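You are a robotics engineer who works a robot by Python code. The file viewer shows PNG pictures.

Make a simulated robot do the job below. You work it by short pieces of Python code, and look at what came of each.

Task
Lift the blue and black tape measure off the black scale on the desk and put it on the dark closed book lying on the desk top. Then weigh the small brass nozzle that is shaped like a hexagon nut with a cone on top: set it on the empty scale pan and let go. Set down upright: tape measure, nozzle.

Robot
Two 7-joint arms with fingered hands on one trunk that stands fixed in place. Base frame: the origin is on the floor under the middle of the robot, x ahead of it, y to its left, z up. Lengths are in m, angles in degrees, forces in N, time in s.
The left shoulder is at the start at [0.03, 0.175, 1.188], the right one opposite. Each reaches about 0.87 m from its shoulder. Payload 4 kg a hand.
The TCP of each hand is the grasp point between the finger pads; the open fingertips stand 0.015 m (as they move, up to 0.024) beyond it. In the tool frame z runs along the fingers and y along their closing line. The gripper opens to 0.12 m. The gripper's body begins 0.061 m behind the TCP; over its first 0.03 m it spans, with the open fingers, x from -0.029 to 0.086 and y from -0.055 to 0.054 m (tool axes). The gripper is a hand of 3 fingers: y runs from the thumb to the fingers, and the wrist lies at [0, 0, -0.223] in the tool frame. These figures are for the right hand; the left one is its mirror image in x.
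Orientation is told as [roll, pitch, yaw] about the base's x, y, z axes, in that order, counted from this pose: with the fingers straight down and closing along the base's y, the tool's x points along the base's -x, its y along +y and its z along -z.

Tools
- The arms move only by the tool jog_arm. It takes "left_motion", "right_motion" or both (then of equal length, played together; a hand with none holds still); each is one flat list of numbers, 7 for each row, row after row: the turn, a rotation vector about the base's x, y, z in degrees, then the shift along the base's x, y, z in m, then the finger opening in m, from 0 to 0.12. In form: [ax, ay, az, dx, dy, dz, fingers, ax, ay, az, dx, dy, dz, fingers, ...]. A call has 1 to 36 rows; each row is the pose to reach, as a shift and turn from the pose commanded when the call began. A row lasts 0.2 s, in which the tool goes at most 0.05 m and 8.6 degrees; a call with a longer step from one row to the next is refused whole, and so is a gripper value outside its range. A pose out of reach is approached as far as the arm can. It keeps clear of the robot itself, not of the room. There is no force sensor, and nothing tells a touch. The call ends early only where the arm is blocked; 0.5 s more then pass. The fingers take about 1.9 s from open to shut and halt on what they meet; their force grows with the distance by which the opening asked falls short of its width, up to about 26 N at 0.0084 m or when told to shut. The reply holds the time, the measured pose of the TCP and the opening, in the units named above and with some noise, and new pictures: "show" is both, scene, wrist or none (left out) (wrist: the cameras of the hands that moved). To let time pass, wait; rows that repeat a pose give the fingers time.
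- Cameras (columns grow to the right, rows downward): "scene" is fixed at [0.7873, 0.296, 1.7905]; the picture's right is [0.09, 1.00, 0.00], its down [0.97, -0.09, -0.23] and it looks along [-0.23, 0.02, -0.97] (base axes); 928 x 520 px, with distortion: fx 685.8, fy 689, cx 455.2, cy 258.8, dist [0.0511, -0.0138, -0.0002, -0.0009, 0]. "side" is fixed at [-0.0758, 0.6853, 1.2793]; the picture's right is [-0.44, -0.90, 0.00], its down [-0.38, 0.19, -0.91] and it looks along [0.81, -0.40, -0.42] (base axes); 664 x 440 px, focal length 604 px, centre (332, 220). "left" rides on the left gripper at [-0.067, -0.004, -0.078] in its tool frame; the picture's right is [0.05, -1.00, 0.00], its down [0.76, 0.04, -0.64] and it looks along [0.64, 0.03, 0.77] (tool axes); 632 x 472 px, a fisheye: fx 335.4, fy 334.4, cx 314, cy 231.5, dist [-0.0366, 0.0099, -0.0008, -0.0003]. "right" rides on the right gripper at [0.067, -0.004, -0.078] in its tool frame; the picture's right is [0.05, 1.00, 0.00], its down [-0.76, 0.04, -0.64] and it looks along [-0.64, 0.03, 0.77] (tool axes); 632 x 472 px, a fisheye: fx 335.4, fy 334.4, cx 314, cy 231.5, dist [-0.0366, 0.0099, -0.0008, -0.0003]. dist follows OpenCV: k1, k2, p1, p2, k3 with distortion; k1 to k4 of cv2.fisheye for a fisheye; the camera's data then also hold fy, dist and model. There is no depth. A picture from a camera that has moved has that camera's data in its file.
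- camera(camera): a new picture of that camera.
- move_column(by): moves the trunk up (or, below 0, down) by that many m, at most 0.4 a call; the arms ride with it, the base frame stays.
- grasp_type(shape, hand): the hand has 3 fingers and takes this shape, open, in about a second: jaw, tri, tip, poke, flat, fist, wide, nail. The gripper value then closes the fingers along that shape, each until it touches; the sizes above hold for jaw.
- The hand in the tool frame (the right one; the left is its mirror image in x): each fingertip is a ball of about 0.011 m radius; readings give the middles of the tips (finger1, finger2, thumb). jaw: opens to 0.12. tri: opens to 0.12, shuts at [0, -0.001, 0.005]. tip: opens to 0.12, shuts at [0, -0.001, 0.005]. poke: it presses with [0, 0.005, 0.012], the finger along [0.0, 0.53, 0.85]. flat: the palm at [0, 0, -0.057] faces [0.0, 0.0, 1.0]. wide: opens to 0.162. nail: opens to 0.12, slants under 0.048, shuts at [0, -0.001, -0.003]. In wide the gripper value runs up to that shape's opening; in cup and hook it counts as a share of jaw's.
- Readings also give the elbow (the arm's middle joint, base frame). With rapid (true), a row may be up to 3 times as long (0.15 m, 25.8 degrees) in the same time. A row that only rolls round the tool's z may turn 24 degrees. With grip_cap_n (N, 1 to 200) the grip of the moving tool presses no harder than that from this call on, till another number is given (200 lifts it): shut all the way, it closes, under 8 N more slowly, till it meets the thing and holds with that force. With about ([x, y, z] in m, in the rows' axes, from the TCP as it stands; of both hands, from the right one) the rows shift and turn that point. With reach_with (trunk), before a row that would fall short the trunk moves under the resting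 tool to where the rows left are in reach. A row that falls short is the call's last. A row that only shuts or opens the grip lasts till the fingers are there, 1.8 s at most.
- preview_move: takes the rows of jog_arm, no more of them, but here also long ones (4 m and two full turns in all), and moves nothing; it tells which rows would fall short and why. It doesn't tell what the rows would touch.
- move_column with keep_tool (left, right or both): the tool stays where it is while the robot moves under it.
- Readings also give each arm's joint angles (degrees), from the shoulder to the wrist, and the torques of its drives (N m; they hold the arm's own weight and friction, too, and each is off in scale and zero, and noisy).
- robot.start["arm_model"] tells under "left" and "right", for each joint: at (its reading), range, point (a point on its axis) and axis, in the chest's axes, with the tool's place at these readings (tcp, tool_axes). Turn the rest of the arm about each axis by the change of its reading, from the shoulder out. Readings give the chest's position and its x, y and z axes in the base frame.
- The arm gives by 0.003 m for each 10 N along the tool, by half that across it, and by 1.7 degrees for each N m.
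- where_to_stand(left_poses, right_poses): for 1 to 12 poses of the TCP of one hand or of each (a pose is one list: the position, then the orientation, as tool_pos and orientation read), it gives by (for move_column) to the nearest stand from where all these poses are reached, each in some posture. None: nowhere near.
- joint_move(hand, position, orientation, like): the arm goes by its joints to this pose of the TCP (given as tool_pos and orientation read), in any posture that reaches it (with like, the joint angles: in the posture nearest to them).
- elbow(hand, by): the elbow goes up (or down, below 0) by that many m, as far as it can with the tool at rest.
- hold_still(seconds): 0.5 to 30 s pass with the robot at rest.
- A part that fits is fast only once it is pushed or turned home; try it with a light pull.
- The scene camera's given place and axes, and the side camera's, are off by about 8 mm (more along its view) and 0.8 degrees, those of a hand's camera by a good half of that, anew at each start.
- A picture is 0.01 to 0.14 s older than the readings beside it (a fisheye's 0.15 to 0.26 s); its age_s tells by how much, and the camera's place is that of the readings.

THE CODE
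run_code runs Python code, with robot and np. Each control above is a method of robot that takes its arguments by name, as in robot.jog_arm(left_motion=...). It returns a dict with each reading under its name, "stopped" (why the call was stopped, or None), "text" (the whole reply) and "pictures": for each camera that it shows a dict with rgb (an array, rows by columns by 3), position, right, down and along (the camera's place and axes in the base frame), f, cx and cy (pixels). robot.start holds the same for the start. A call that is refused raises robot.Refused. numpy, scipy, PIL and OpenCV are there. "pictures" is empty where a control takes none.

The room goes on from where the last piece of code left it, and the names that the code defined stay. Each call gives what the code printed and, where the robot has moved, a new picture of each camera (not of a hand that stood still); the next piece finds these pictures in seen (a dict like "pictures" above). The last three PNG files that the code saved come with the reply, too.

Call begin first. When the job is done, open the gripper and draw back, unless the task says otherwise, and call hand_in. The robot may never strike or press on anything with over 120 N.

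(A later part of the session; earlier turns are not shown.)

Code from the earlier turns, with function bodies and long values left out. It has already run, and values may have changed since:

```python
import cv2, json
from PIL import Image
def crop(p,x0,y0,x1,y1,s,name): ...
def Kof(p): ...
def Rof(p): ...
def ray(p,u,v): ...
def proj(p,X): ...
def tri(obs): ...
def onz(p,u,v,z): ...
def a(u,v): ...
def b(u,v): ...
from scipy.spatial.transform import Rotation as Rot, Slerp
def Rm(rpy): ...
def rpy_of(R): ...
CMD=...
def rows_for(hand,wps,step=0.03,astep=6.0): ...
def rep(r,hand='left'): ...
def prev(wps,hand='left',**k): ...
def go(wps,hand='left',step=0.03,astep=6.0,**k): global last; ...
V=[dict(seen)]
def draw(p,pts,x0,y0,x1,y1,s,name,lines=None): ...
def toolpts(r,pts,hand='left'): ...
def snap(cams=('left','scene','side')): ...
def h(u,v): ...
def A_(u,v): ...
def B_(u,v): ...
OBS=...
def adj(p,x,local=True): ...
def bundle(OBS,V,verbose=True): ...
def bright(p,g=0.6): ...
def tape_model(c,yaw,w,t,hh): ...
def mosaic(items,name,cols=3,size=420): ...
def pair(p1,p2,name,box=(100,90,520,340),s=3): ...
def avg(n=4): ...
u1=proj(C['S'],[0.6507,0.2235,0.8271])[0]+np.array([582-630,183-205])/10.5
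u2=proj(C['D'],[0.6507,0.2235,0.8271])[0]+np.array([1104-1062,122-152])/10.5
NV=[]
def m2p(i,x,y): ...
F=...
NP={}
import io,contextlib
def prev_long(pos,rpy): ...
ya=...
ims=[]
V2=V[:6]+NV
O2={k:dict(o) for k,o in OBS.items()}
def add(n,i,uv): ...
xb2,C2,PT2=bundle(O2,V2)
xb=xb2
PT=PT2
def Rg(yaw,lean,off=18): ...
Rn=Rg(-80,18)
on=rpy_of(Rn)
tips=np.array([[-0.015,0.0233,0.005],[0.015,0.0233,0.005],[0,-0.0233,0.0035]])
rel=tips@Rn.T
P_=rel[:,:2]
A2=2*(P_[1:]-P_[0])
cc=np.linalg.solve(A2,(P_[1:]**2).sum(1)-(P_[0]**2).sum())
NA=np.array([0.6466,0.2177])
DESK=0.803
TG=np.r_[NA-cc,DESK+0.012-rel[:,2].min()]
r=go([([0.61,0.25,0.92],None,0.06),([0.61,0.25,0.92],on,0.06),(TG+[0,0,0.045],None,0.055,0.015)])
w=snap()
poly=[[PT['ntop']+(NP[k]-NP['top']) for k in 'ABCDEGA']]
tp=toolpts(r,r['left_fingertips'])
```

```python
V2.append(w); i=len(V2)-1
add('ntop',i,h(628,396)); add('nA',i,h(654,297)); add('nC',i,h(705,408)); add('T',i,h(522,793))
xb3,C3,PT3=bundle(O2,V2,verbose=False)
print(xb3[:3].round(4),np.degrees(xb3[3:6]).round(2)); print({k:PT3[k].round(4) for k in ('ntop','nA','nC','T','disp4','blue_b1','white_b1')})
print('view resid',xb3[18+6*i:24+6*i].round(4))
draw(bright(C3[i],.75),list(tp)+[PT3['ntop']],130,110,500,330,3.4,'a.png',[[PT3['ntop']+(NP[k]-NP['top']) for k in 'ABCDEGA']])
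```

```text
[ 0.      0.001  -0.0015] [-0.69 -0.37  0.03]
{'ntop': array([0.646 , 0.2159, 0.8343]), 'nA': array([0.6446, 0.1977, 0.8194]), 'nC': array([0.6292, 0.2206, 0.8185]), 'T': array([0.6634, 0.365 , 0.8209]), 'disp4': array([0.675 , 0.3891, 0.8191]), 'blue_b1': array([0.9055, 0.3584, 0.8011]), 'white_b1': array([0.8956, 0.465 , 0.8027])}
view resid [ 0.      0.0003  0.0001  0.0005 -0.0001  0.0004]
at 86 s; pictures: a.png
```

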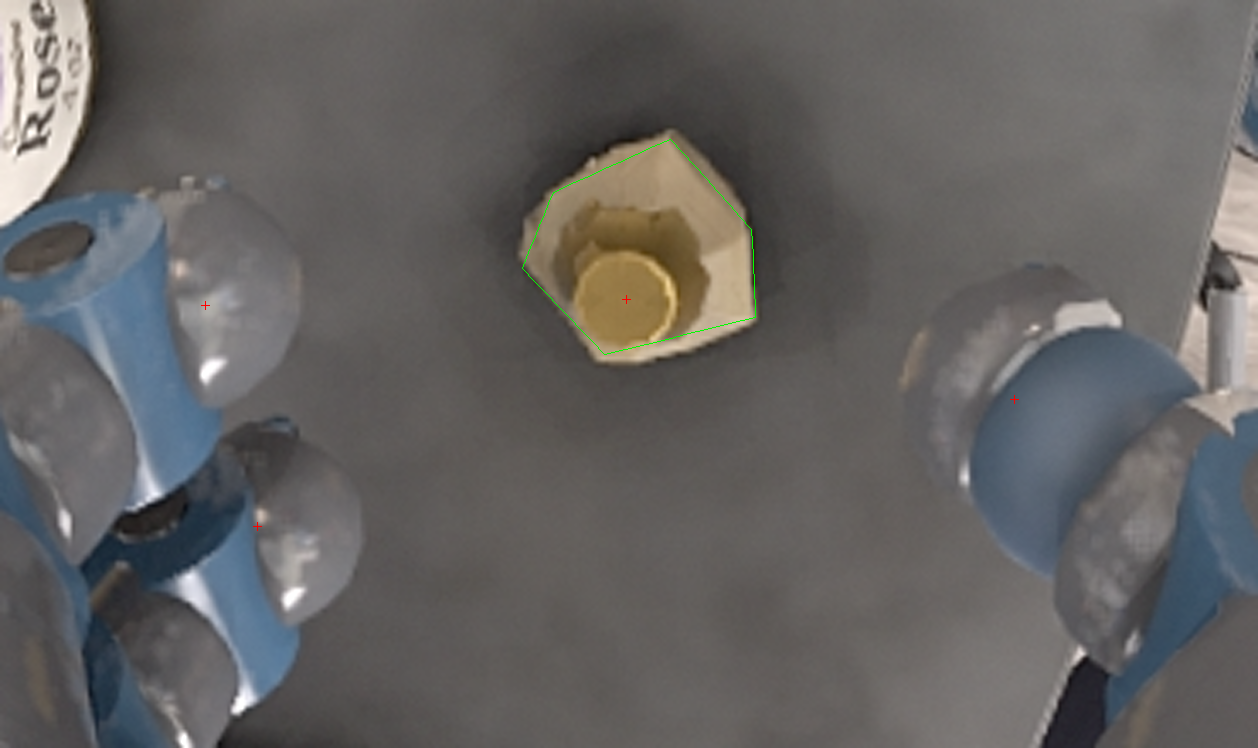

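```python
xb=xb3; C=C3; PT=PT3
NA=np.array([0.6458,0.2160]); TG=np.r_[NA-cc,0.821]
r=go([(TG+[0,0,0.012],None,0.055,0.008)])
p_,t0,q=avg(2); print('   >>',p_,t0)
w=snap(); w['r']=q; tp=toolpts(q,q['left_fingertips'])
draw(bright(adj(w['left'],xb[:6]),.75),list(tp)+[PT['ntop']],130,110,500,330,3.4,'a.png',[[PT['ntop']+(NP[k]-NP['top']) for k in 'ABCDEGA']])
pn=proj(adj(w['left'],xb[:6]),PT['ntop'])[0]; print(pn)
```

```text
t 87.1 stopped None pos [0.6422, 0.2179, 0.8336] ori [5.7, -17.0, -81.0] gap 0.0548 elbow [0.3197, 0.2304, 1.1477] chest z 0.988
  q [-3.1, 54.5, -22.5, 59.4, 17.8, 60.2, -8.3] tq [-4.97, -19.07, 0.51, -5.96, 0.45, -0.17, -0.14] tips [[-0.0139, 0.0371, 0.0048], [0.0146, 0.0393, 0.0044], [-0.0001, -0.0389, 0.003]]
   >> [  0.642    0.2181   0.8339   5.7    -17.     -81.    ] [ -5.1  -18.7    0.3   -6.04   0.44  -0.1   -0.11]
[303.32246688 233.7045949 ]
at 89 s; pictures: scene, left, side, a.png
```

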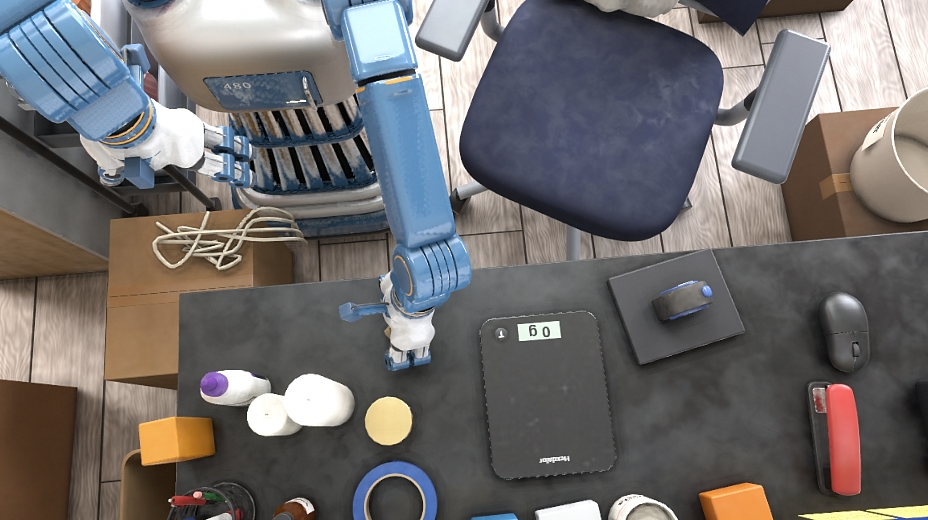

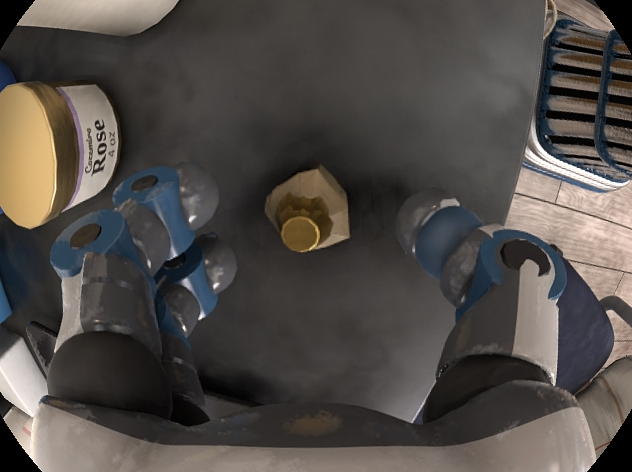

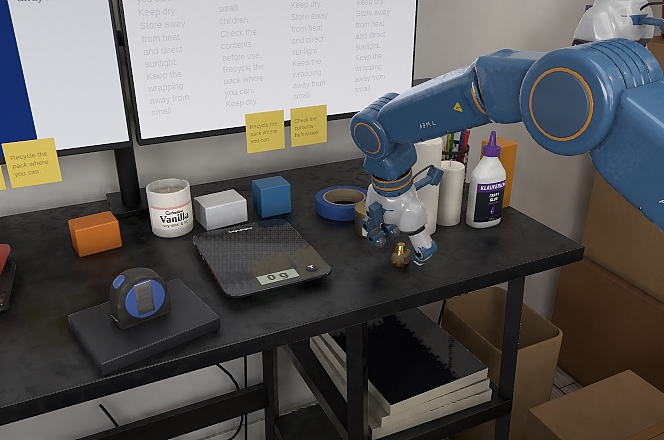

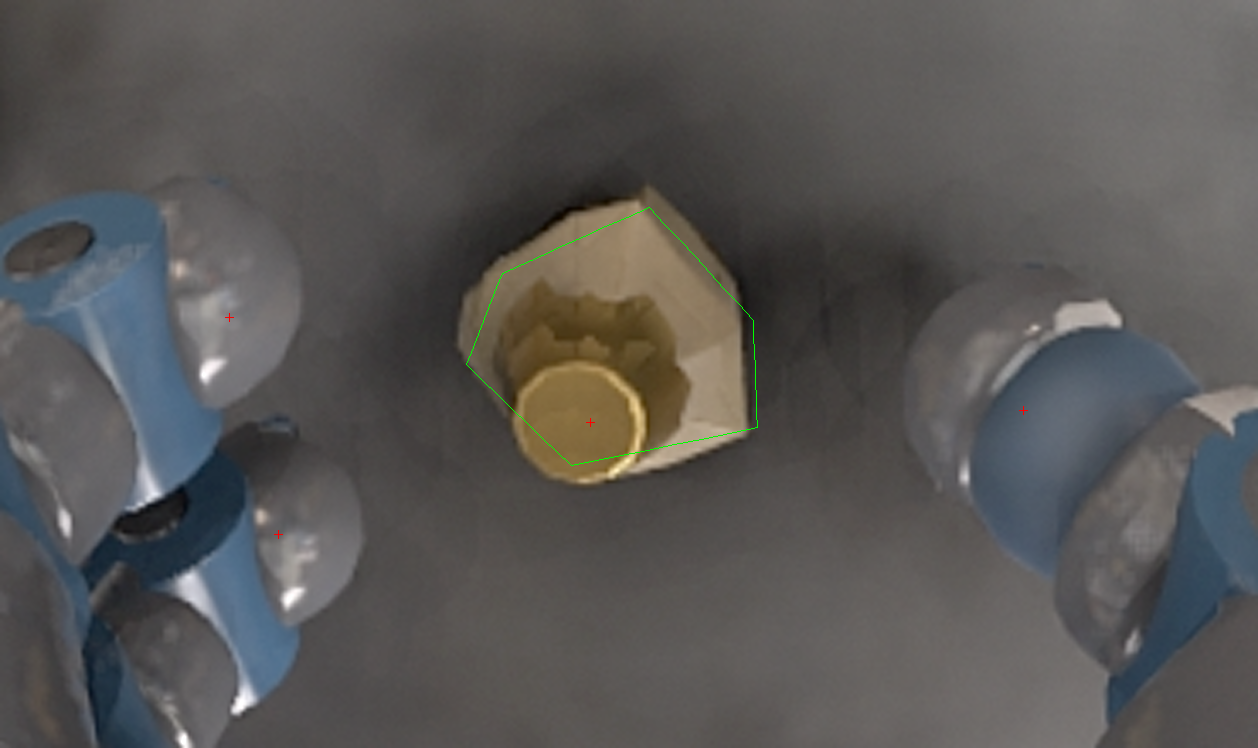

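```python
TG=np.array([0.6442,0.2155,0.821])
for z in (0.827,0.825,0.8235,0.822,0.8205,0.819,0.8175):
    with contextlib.redirect_stdout(io.StringIO()): r=go([([TG[0],TG[1],z],None,None,0.005)])
    p_,t_,q=avg(2); print(z,p_,t_,q['left_fingertips'])
    if t_[1]-t0[1]>1.0: print('touch'); break
```

```text
0.827 [  0.6447   0.2171   0.8284   5.7    -17.     -81.    ] [ -5.11 -19.04   0.26  -6.02   0.45  -0.06  -0.1 ] [[-0.0139, 0.0371, 0.0048], [0.0146, 0.0393, 0.0044], [-0.0001, -0.0389, 0.003]]
0.825 [  0.6432   0.2157   0.8265   5.7    -17.     -81.    ] [ -5.04 -18.84   0.16  -6.     0.44  -0.04  -0.09] [[-0.0139, 0.0371, 0.0048], [0.0146, 0.0393, 0.0044], [-0.0001, -0.0389, 0.003]]
0.8235 [  0.644    0.2164   0.8244   5.7    -17.     -81.    ] [ -5.04 -19.12   0.44  -6.09   0.44  -0.08  -0.09] [[-0.0139, 0.0371, 0.0048], [0.0146, 0.0393, 0.0044], [-0.0001, -0.0389, 0.003]]
0.822 [  0.6448   0.2167   0.8226   5.7    -17.     -81.    ] [ -5.14 -19.02   0.28  -5.93   0.44  -0.07  -0.12] [[-0.0139, 0.0371, 0.0048], [0.0146, 0.0393, 0.0044], [-0.0001, -0.0389, 0.003]]
0.8205 [  0.6431   0.2153   0.8218   5.6    -17.     -80.8   ] [ -4.53 -17.44  -0.06  -5.48   0.24   0.    -0.14] [[-0.0139, 0.0371, 0.0048], [0.0146, 0.0393, 0.0044], [-0.0001, -0.0389, 0.003]]
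touch
at 96 s; pictures: scene, left, side
```

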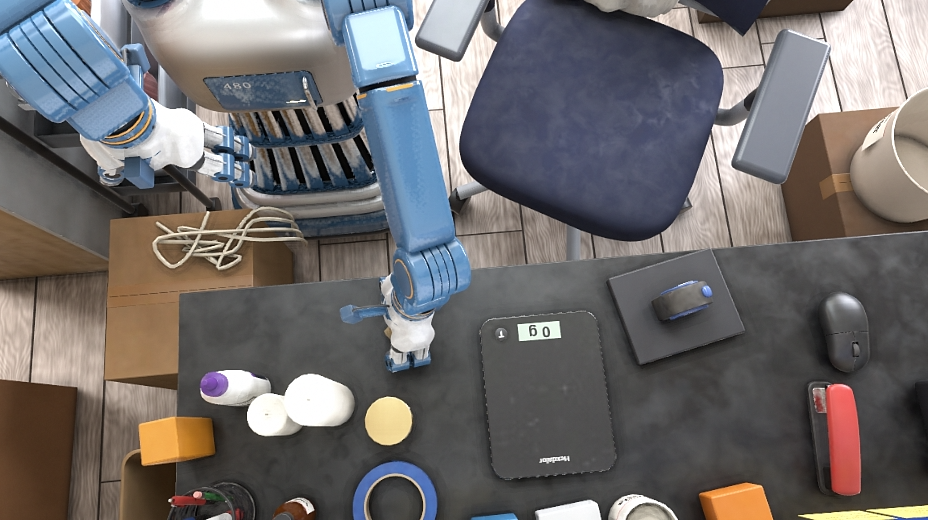

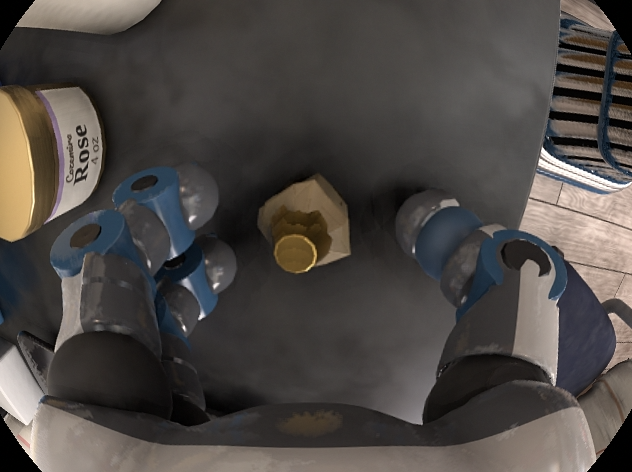

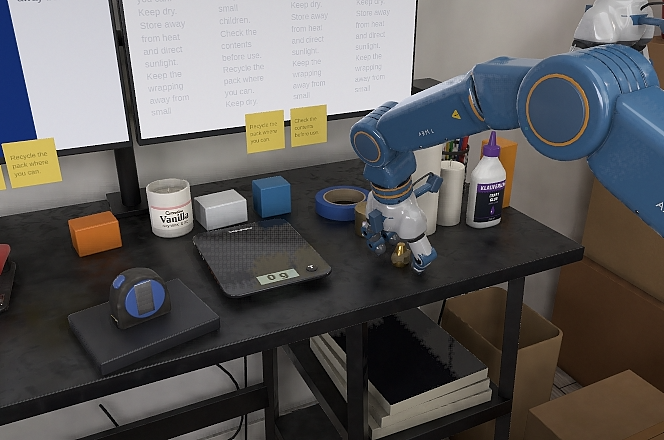

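```python
TG=np.array([0.6445,0.2157,0.8225])
r=go([(TG,None,0.055),(None,None,0.048),(None,None,0.042),(None,None,0.038)],grip_cap_n=8)
w0=snap()
r=go([(None,None,0.034),(None,None,0.030),(None,None,0.026),(None,None,0.022),(None,None,0.016),(None,None,0.010)],grip_cap_n=8)
p_,t1,q=avg(2); print(p_,t1,q['left_finger_gap'],q['left_fingertips'])
wg=snap(); wg['r']=q
def pair2(w1,w2,name):
    ims=[]
    for w_ in (w1,w2):
        ims.append(np.hstack([draw(bright(w_['left'],.7),None,170,130,450,320,2.5,None),cv2.resize(draw(bright(w_['side'],.7),None,360,205,440,285,6,None),(475,475))]))
    Image.fromarray(np.vstack(ims)).save(name)
pair2(w0,wg,'a.png')
```

```text
t 98.5 stopped None pos [0.6437, 0.216, 0.8245] ori [5.8, -17.0, -80.9] gap 0.0373 elbow [0.3272, 0.2282, 1.1403] chest z 0.988
  q [-2.6, 55.5, -22.1, 59.3, 18.0, 59.2, -8.6] tq [-5.08, -18.79, 0.33, -5.98, 0.39, -0.1, -0.12] tips [[-0.0152, 0.0289, 0.005], [0.0151, 0.0289, 0.0045], [0.0003, -0.0311, 0.0028]]
t 102.3 stopped None pos [0.6436, 0.216, 0.8248] ori [5.8, -17.0, -80.9] gap 0.0208 elbow [0.3272, 0.2282, 1.1403] chest z 0.988
  q [-2.7, 55.5, -22.1, 59.3, 17.9, 59.2, -8.6] tq [-4.84, -19.09, -0.04, -5.6, 0.39, -0.14, -0.08] tips [[-0.0151, 0.0172, 0.0037], [0.0165, 0.0191, 0.0044], [0.0, -0.0185, 0.0007]]
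[  0.6437   0.216    0.8248   5.9    -17.     -80.9   ] [ -4.9  -18.56   0.24  -5.72   0.41  -0.02  -0.12] 0.0201 [[-0.0145, 0.0161, 0.0029], [0.0152, 0.0192, 0.0036], [0.0009, -0.0187, 0.002]]
at 104 s; pictures: scene, left, side, a.png
```

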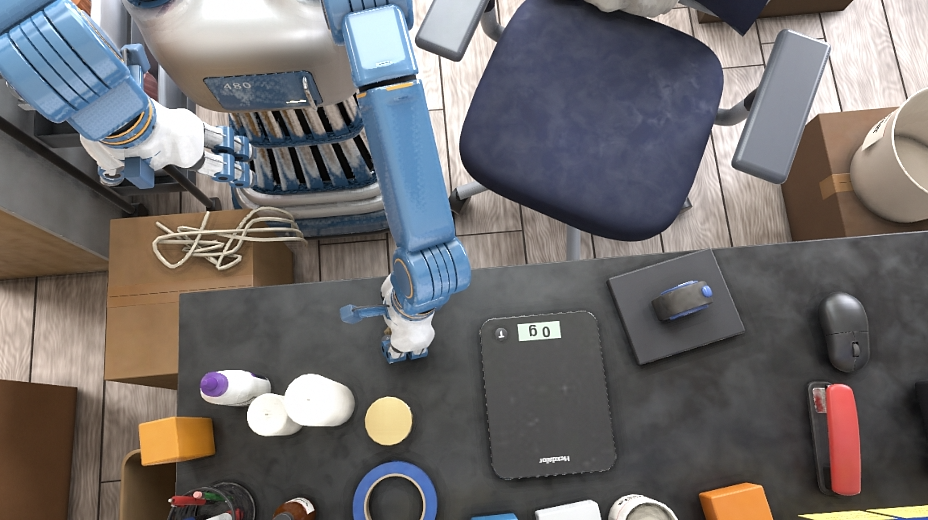

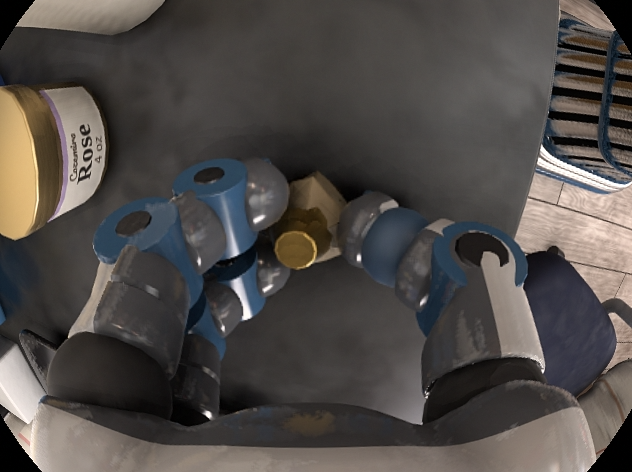

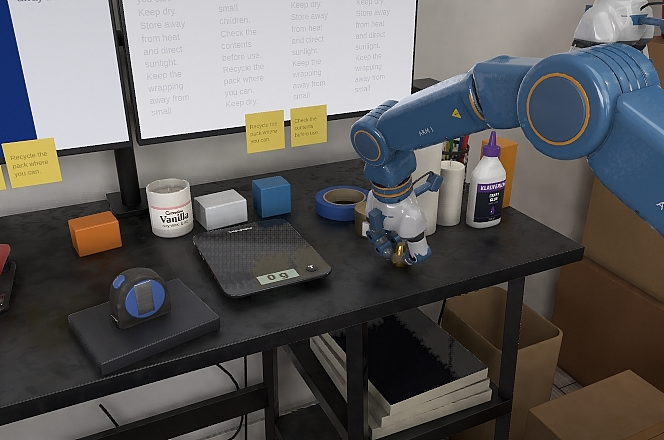

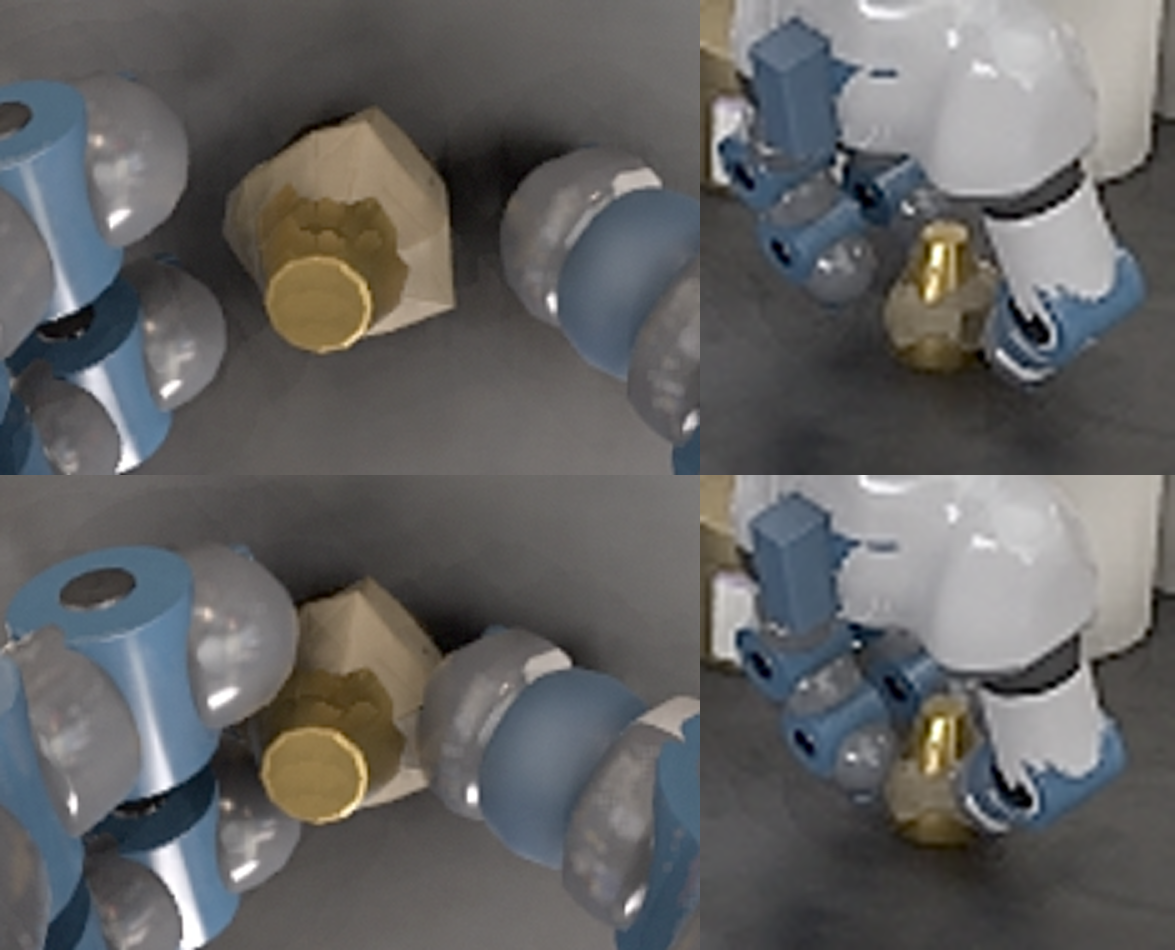

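```python
r=go([(None,None,0.024),(None,None,0.031),(None,None,0.031)],grip_cap_n=8)
for z in (0.821,0.820,0.819):
    with contextlib.redirect_stdout(io.StringIO()): r=go([([TG[0],TG[1],z],None,None,0.005)])
    p_,t_,q=avg(2); print(z,p_,t_,q['left_finger_gap'],q['left_fingertips'])
    if t_[1]-t0[1]>0.8: print('touch'); break
r=go([(None,None,0.027),(None,None,0.023),(None,None,0.019),(None,None,0.014),(None,None,0.008)],grip_cap_n=8)
p_,t1,q=avg(2); print(p_,t1,q['left_finger_gap'],q['left_fingertips'])
wg2=snap(); wg2['r']=q
pair2(wg,wg2,'a.png')
```

```text
t 105.5 stopped None pos [0.6437, 0.2159, 0.8245] ori [5.8, -17.0, -80.9] gap 0.0311 elbow [0.3272, 0.2282, 1.1403] chest z 0.988
  q [-2.6, 55.5, -22.1, 59.3, 18.0, 59.2, -8.6] tq [-4.92, -18.75, 0.25, -6.09, 0.4, -0.08, -0.11] tips [[-0.0144, 0.0251, 0.0042], [0.0153, 0.0265, 0.0052], [0.0002, -0.027, 0.0026]]
0.821 [  0.6452   0.2167   0.8222   5.8    -17.     -80.9   ] [ -4.9  -19.05   0.24  -6.13   0.42  -0.06  -0.12] 0.0316 [[-0.0156, 0.0264, 0.0047], [0.0153, 0.0265, 0.0052], [0.0002, -0.027, 0.0026]]
0.82 [  0.6456   0.2167   0.8218   5.8    -17.     -80.9   ] [ -5.07 -19.     0.3   -5.89   0.42  -0.08  -0.1 ] 0.0316 [[-0.0156, 0.0264, 0.0047], [0.0153, 0.0265, 0.0052], [0.0002, -0.027, 0.0026]]
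0.819 [  0.6444   0.2175   0.8208   5.65   -17.15   -80.8   ] [ -4.38 -16.92   0.14  -4.92   0.23  -0.1   -0.16] 0.0315 [[-0.0156, 0.0264, 0.0047], [0.0153, 0.0265, 0.0052], [0.0002, -0.027, 0.0026]]
touch
t 112.0 stopped None pos [0.6442, 0.2164, 0.8202] ori [5.8, -17.1, -80.9] gap 0.0249 elbow [0.3268, 0.2297, 1.1388] chest z 0.988
  q [-2.4, 55.9, -22.0, 59.3, 18.0, 58.9, -8.7] tq [-5.21, -18.84, 0.54, -5.72, 0.41, -0.06, -0.1] tips [[-0.0156, 0.0207, 0.0034], [0.0144, 0.0205, 0.0035], [0.0004, -0.0232, 0.0018]]
[  0.6442   0.2164   0.8205   5.8    -17.1    -80.9   ] [-4.940e+00 -1.802e+01  5.000e-01 -5.400e+00  4.000e-01 -1.000e-02
 -7.000e-02] 0.0209 [[-0.0151, 0.0191, 0.0041], [0.0145, 0.0203, 0.0046], [0.0001, -0.0218, 0.0033]]
at 114 s; pictures: scene, left, side, a.png
```

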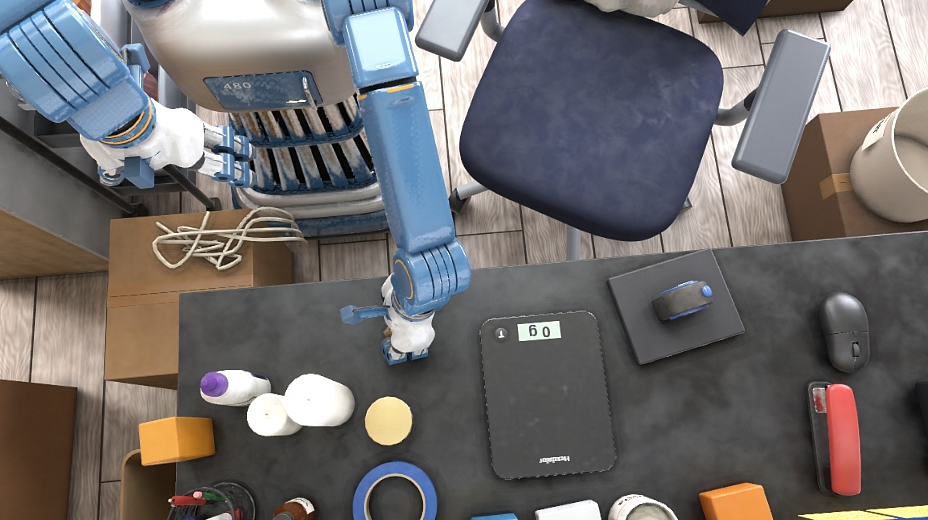

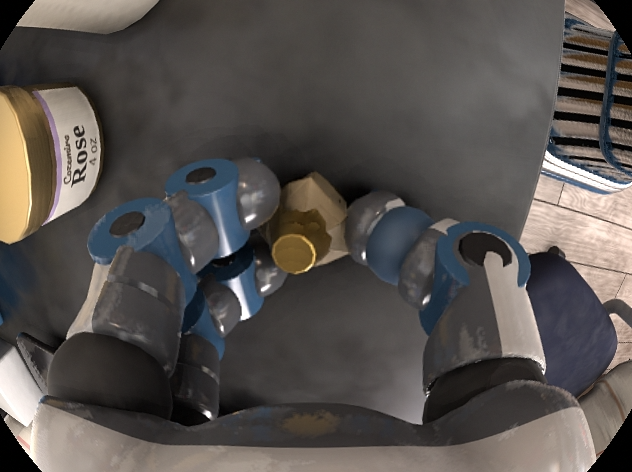

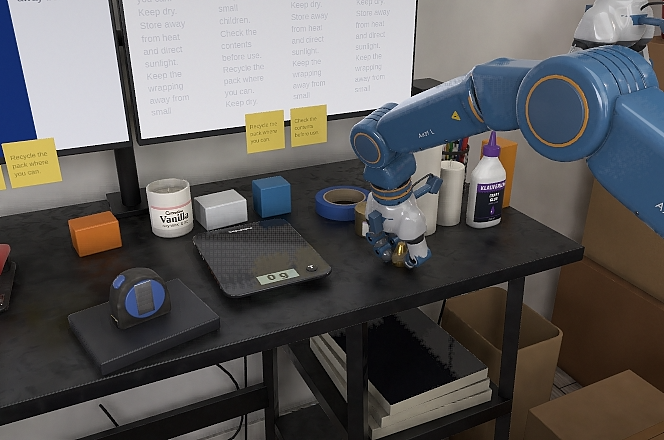

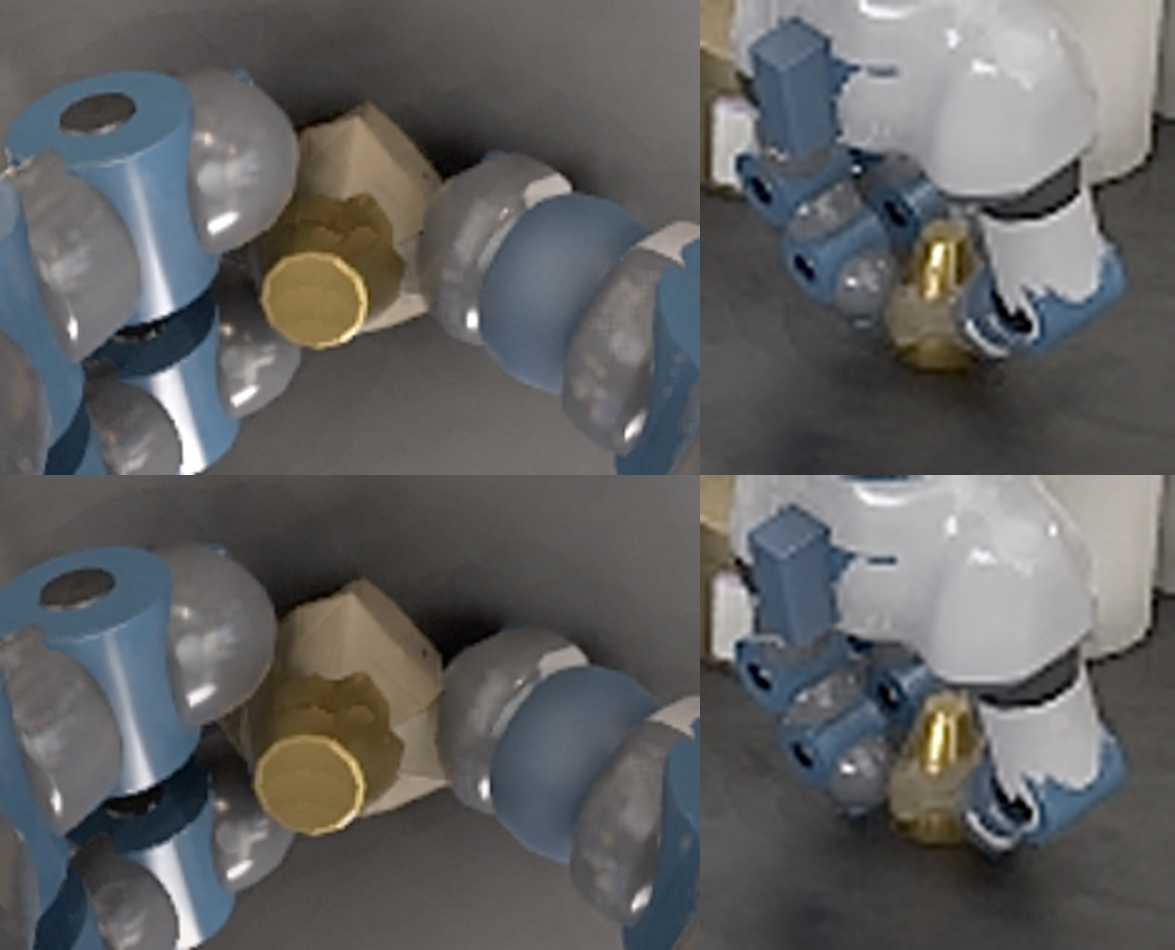

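```python
r=go([([TG[0],TG[1],0.831],None,None,0.003)])
p_,t1,q=avg(2); print(p_,t1,q['left_finger_gap'],q['left_fingertips'])
wl=snap(); wl['r']=q
pair2(wg2,wl,'a.png')
```

```text
t 114.9 stopped None pos [0.6455, 0.2167, 0.8312] ori [5.7, -17.1, -80.9] gap 0.0167 elbow [0.3209, 0.2311, 1.1422] chest z 0.988
  q [-2.8, 55.1, -22.2, 58.7, 17.7, 60.3, -8.2] tq [-4.88, -18.41, 0.64, -6.08, 0.42, -0.11, -0.09] tips [[-0.0165, 0.0165, 0.0043], [0.015, 0.0154, 0.004], [0.0002, -0.0193, 0.0024]]
[  0.6454   0.2166   0.831    5.7    -17.1    -80.9   ] [ -4.99 -18.77   0.51  -5.78   0.42  -0.08  -0.11] 0.0127 [[-0.0155, 0.0147, 0.0039], [0.0157, 0.0143, 0.0039], [0.0001, -0.015, 0.0016]]
at 116 s; pictures: scene, left, side, a.png
```

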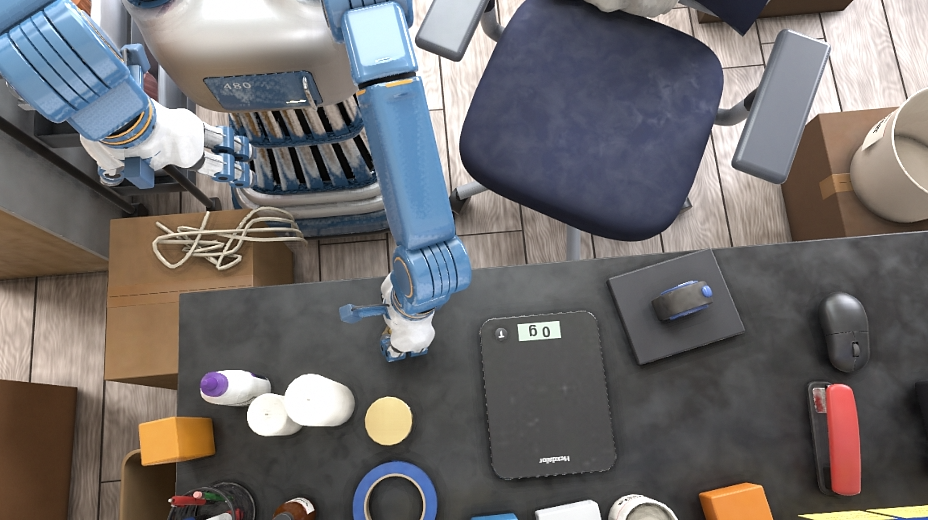

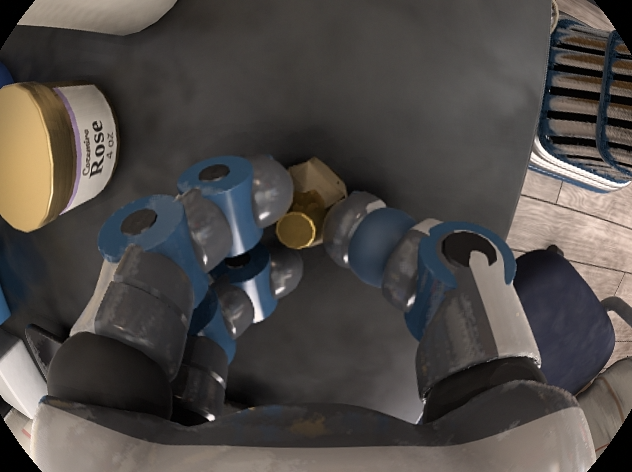

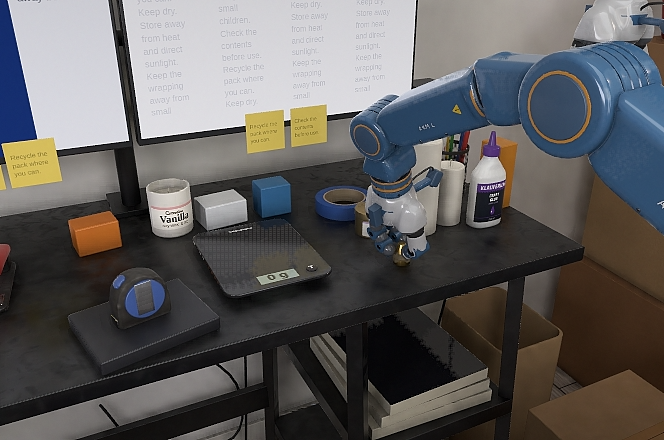

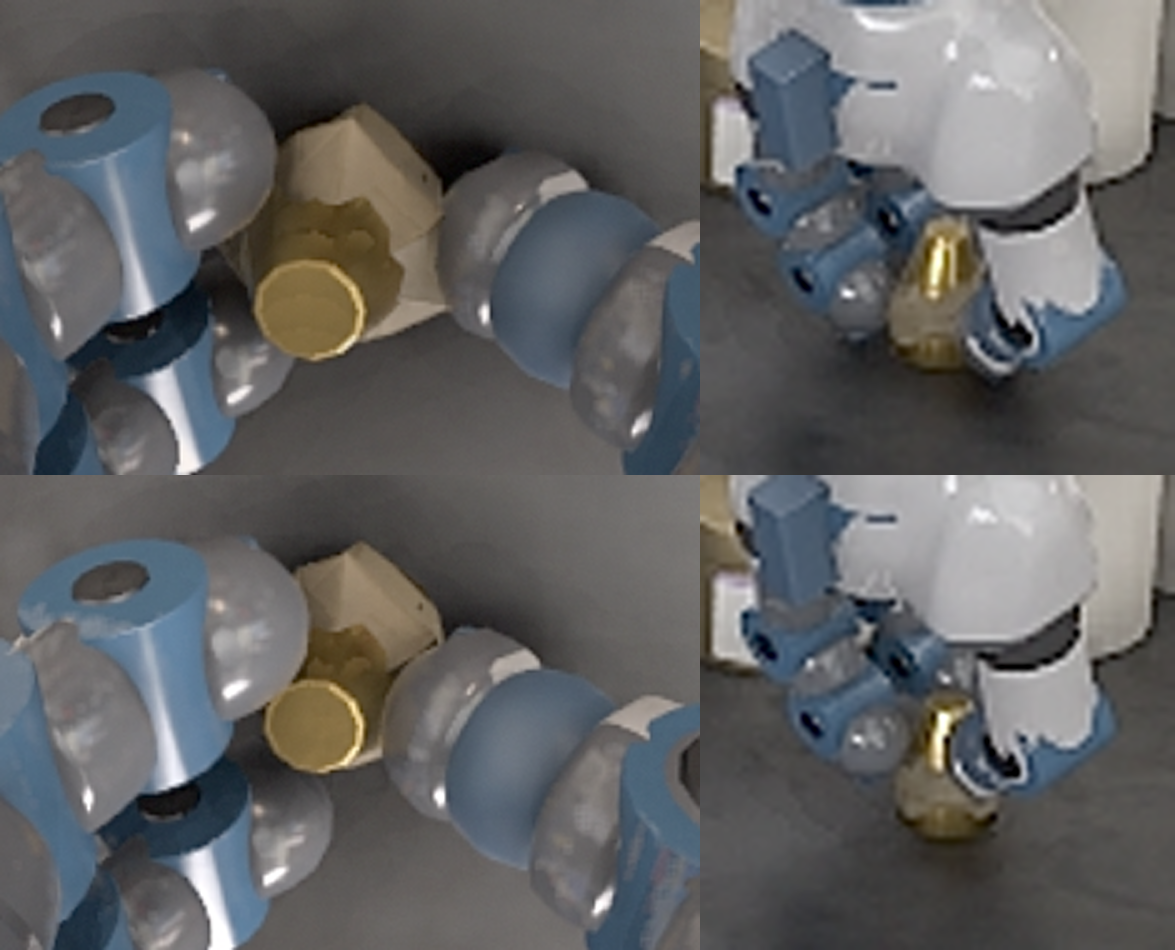

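```python
r=go([(None,None,0.025),(None,None,0.06),([TG[0],TG[1],0.87],None,0.08,0.01)],grip_cap_n=8)
SV=[]
w=snap(); w['r']=r; SV.append(w)
# low, slanting views of the nozzle (hand upright, camera looking back past the fingers)
for p,o in [([0.60,0.30,0.86],[0,-35,-75]),([0.545,0.225,0.855],[0,-55,-5])]:
    r=go([([p[0],p[1],0.89],o,0.11,0.025),(p,None,0.11,0.015)]); w=snap(); w['r']=r; SV.append(w)
Nq=np.array([0.6458,0.214,0.818])
mosaic([(adj(w['left'],xb[:6]),Nq,50,None,None) for w in SV]+[(C['D']|{'rgb':w['side']['rgb']},Nq,18,None,None)],'a.png',2,600)
```

```text
t 119.5 stopped None pos [0.6443, 0.216, 0.872] ori [5.8, -17.1, -80.9] gap 0.0783 elbow [0.3156, 0.2287, 1.159] chest z 0.988
  q [-4.1, 52.6, -22.7, 56.5, 16.6, 64.8, -6.2] tq [-4.95, -18.58, 0.12, -5.87, 0.43, 0.03, -0.09] tips [[-0.0145, 0.0496, 0.0048], [0.0146, 0.0498, 0.005], [0.0001, -0.0503, 0.0029]]
t 121.6 stopped None pos [0.6007, 0.3016, 0.8609] ori [0.0, -34.9, -75.1] gap 0.1105 elbow [0.2934, 0.3152, 1.1397] chest z 0.9879
  q [15.1, 49.6, -14.3, 57.9, 28.4, 73.3, -19.2] tq [-4.84, -18.72, 1.33, -5.81, 0.75, 0.19, -0.11] tips [[-0.0149, 0.0642, 0.005], [0.0141, 0.0658, 0.0047], [0.0, -0.0669, 0.0031]]
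t 125.7 stopped None pos [0.5459, 0.2266, 0.856] ori [0.3, -54.8, -5.6] gap 0.1105 elbow [0.218, 0.2375, 1.2596] chest z 0.9891
  q [-16.2, 29.7, -31.6, 129.3, 160.4, 33.7, -87.2] tq [-3.1, -11.72, 0.69, -3.56, 0.17, 0.9, -0.15] tips [[-0.0149, 0.0642, 0.005], [0.0141, 0.0658, 0.0047], [0.0, -0.0669, 0.0031]]
at 126 s; pictures: scene, left, side, a.png
```

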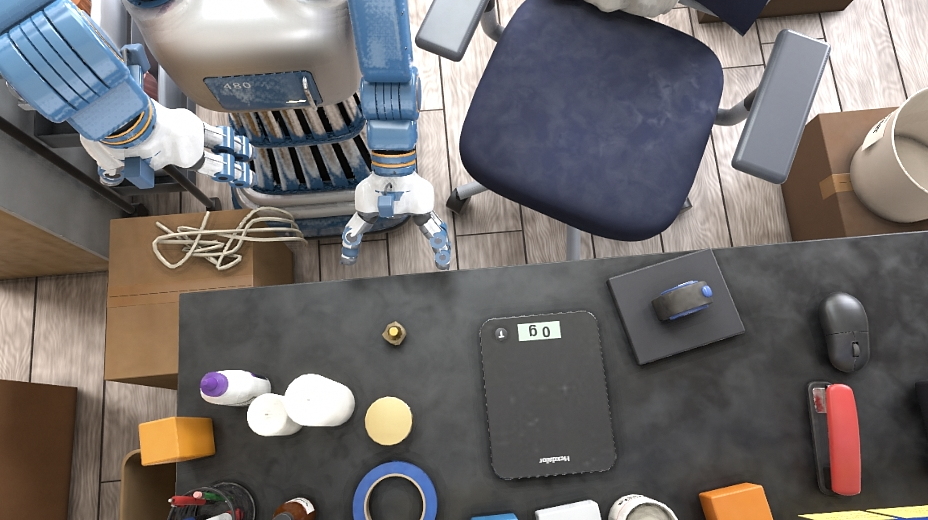

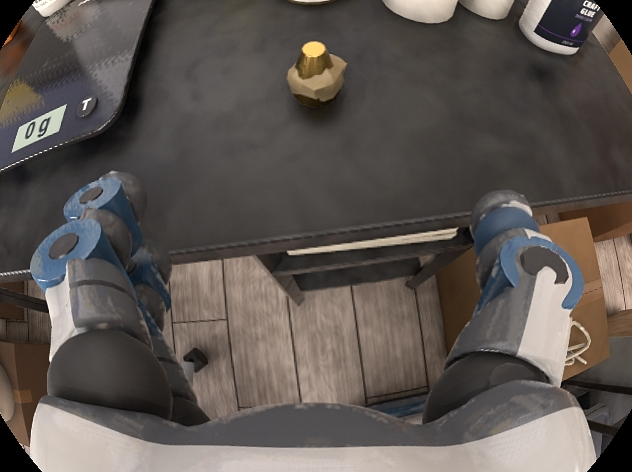

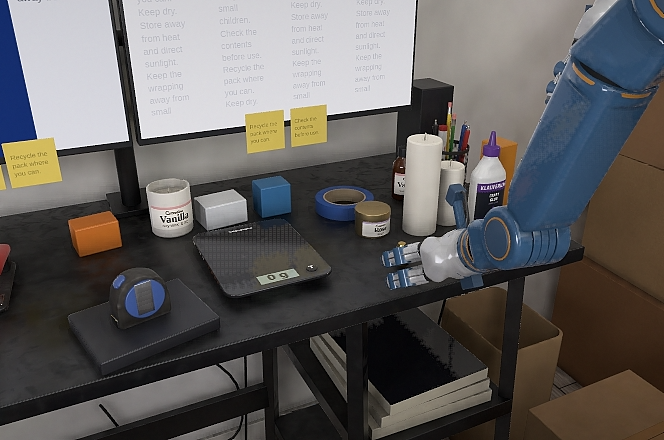

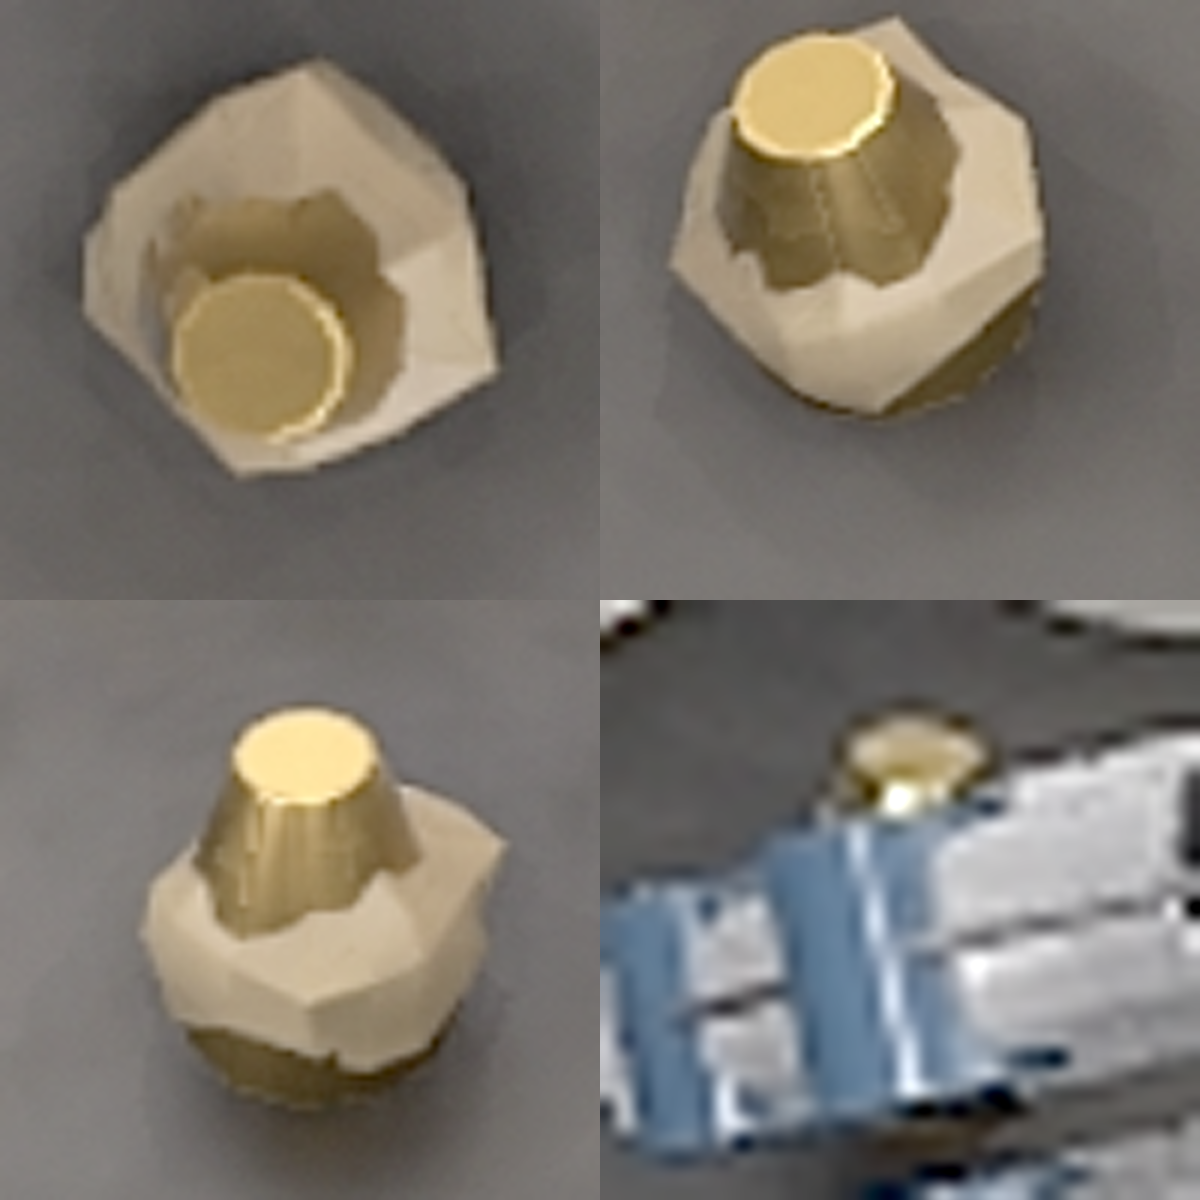

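```python
SC=[adj(w['left'],xb[:6]) for w in SV]
def s2p(i,x,y):
    u,v_=proj(SC[i],Nq)[0]; x0=int(u-50);y0=int(v_-50)
    return (SC[i],x0+(x+.5)/6-.5,y0+(y+.5)/6-.5)
F2={'top':{0:(262,360),1:(214,96),2:(305,155)},'A':{0:(316,58),1:(297,16),2:(508,243)},'B':{0:(466,186),1:(427,120),2:(420,368)},
'C':{0:(500,375),1:(444,272),2:(308,404)},'D':{0:(243,477),1:(277,412),2:(143,335)},'E':{0:(85,315),1:(71,264)},'G':{0:(115,188),2:(440,192)}}
NP2={}
for k,o in F2.items():
    X,e=tri([s2p(i,*uv) for i,uv in o.items()]); NP2[k]=X; d=X-NP2['top']
    print(k,X,'r',round(np.hypot(*d[:2])*1000,1),'az',round(np.degrees(np.arctan2(d[1],d[0]))),'h',round(32+d[2]*1000,1),e)
r=go([([0.56,0.24,0.96],None,0.11)])
try:
    r=robot.joint_move(hand='left',position=[0.60,0.25,0.95],orientation=[0,-20,10],like=[-30,48,-50,85,28,39,76]); rep(r)
    CMD['left']=[np.array([0.60,0.25,0.95]),Rm([0,-20,10]),0.11]
except robot.Refused as e: print(e)
```

```text
top [0.6472 0.2117 0.8407] r 0.0 az 0 h 32.0 [0.0007, 0.0038, 0.0033]
A [0.6478 0.1936 0.8269] r 18.1 az -88 h 18.2 [0.0009, 0.0044, 0.0038]
B [0.6356 0.2022 0.824 ] r 15.0 az -141 h 15.3 [0.0009, 0.0044, 0.0045]
C [0.6312 0.2148 0.8239] r 16.3 az 169 h 15.2 [0.0009, 0.0027, 0.002]
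D [0.6462 0.2277 0.8185] r 16.0 az 94 h 9.8 [0.0023, 0.0024, 0.0019]
E [0.6626 0.2159 0.8247] r 16.0 az 15 h 16.0 [0.0014, 0.0014]
G [0.659  0.2029 0.8212] r 14.7 az -37 h 12.5 [0.0036, 0.0036]
t 127.4 stopped None pos [0.5594, 0.2415, 0.9617] ori [0.4, -54.7, -5.5] gap 0.1105 elbow [0.1477, 0.2467, 1.2964] chest z 0.9879
  q [-29.2, 16.1, -41.0, 122.6, 146.3, 13.2, -74.0] tq [-2.04, -7.29, 1.1, -5.29, 0.2, 1.08, -0.12] tips [[-0.0149, 0.0642, 0.005], [0.0141, 0.0658, 0.0047], [0.0, -0.0669, 0.0031]]
t 130.7 stopped None pos [0.5993, 0.2494, 0.9503] ori [0.1, -19.8, 9.8] gap 0.1105 elbow [0.24, 0.1504, 1.25] chest z 0.9882
  q [-35.4, 42.1, -58.2, 83.0, 20.7, 47.6, 78.5] tq [-3.82, -12.1, -2.51, -6.47, 0.1, -0.39, -0.09] tips [[-0.0149, 0.0642, 0.005], [0.0141, 0.0658, 0.0047], [0.0, -0.0669, 0.0031]]
at 131 s; pictures: scene, left, side
```

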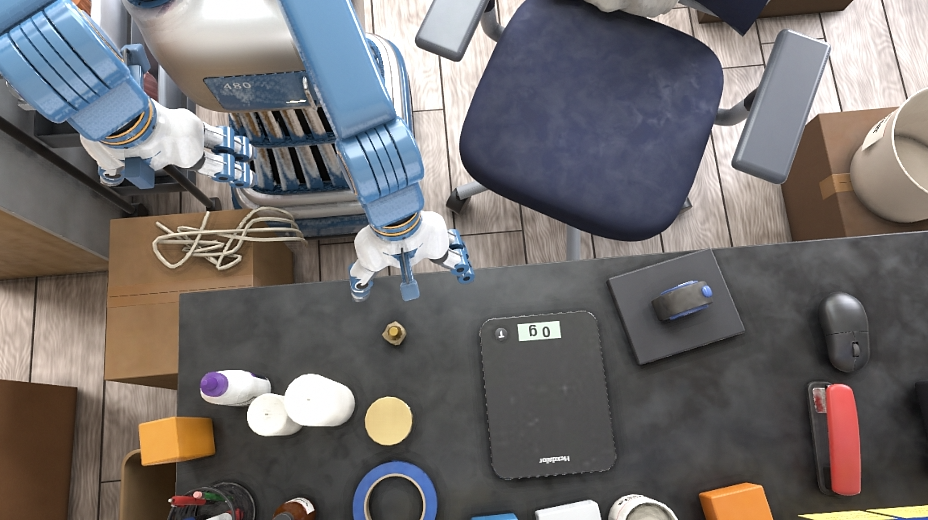

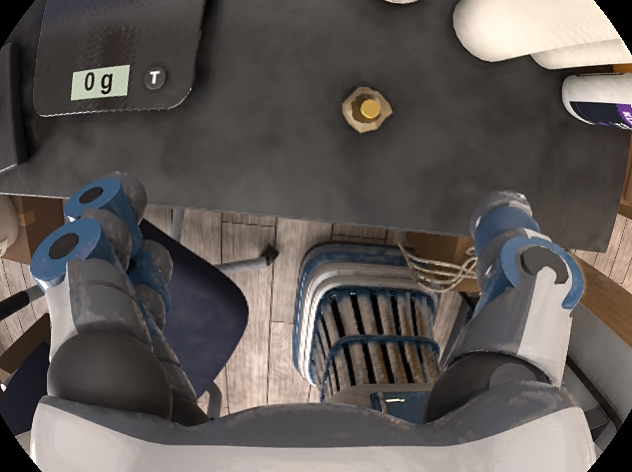

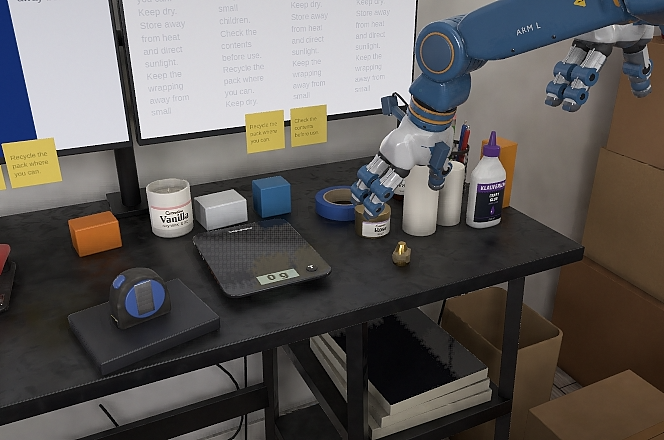

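```python
print('top from scene',onz(C['S'],394,329,0.8343),'from hand',onz(adj(seen['left'],xb[:6]),369,107,0.8343))
r=robot.move_column(by=0.06,keep_tool='both'); rep(r)
q=robot.grasp_type(shape='nail',hand='left'); CMD['left'][2]=0.12
for g in (0.044,0.034,0.024,0.042):
    with contextlib.redirect_stdout(io.StringIO()): go([(None,None,g)],grip_cap_n=14)
    q=robot.hold_still(seconds=0.8); print(g,q['left_finger_gap'],q['left_fingertips'])
Rn=Rg(-120,11); on=rpy_of(Rn); print(on)
tips=np.array([[-0.015,0.022,-0.004],[0.015,0.022,-0.004],[0,-0.0225,-0.005]])
rel=tips@Rn.T; print(rel.round(4))
P_=rel[:,:2]; A2=2*(P_[1:]-P_[0]); cc=np.linalg.solve(A2,(P_[1:]**2).sum(1)-(P_[0]**2).sum()); print('centre',cc)
NA=np.array([0.646,0.2135]); TG=np.r_[NA-cc,0.814-rel[:,2].min()]; print(TG)
prev([([0.60,0.25,0.93],[0,-15,-60],None),([0.61,0.25,0.92],on,None),(TG+[0,0,0.05],None,None),(TG,None,None)],astep=8)
```

```text
top from scene [0.6463 0.2145 0.8343] from hand [0.6476 0.2213 0.8343]
t 132.3 stopped None pos [0.6003, 0.2507, 0.9491] ori [0.1, -19.8, 9.8] gap 0.1105 elbow [0.2576, 0.1522, 1.2864] chest z 1.0449
  q [-31.6, 44.9, -54.0, 87.7, 23.3, 39.3, 75.9] tq [-4.23, -13.86, -2.44, -6.03, 0.1, -0.35, -0.07] tips [[-0.0149, 0.0642, 0.005], [0.0141, 0.0658, 0.0047], [0.0, -0.0669, 0.0031]]
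0.044 0.0438 [[-0.015, 0.0335, -0.0029], [0.0146, 0.0316, -0.0041], [0.0008, -0.0342, -0.0042]]
0.034 0.0341 [[-0.0147, 0.0269, -0.0028], [0.0148, 0.0275, -0.003], [-0.0009, -0.0291, -0.0057]]
0.024 0.0235 [[-0.0155, 0.0234, -0.0032], [0.0146, 0.0221, -0.0036], [0.0, -0.0245, -0.0052]]
0.042 0.0422 [[-0.0148, 0.0318, -0.003], [0.0149, 0.0327, -0.0039], [0.0, -0.0331, -0.0053]]
[   3.43744505  -10.45540293 -120.31460137]
[[ 0.0118 -0.0229  0.0079]
 [ 0.0267  0.0026  0.0025]
 [-0.0193  0.0121  0.0036]]
centre [ 0.00214881 -0.00013977]
[0.64385119 0.21363977 0.81149835]
22 every row is in reach
left fingertips at the last pose, as now bent (base frame): [[0.664, 0.186, 0.819], [0.679, 0.211, 0.814], [0.615, 0.231, 0.814]]
at 142 s; pictures: scene, left, side
```

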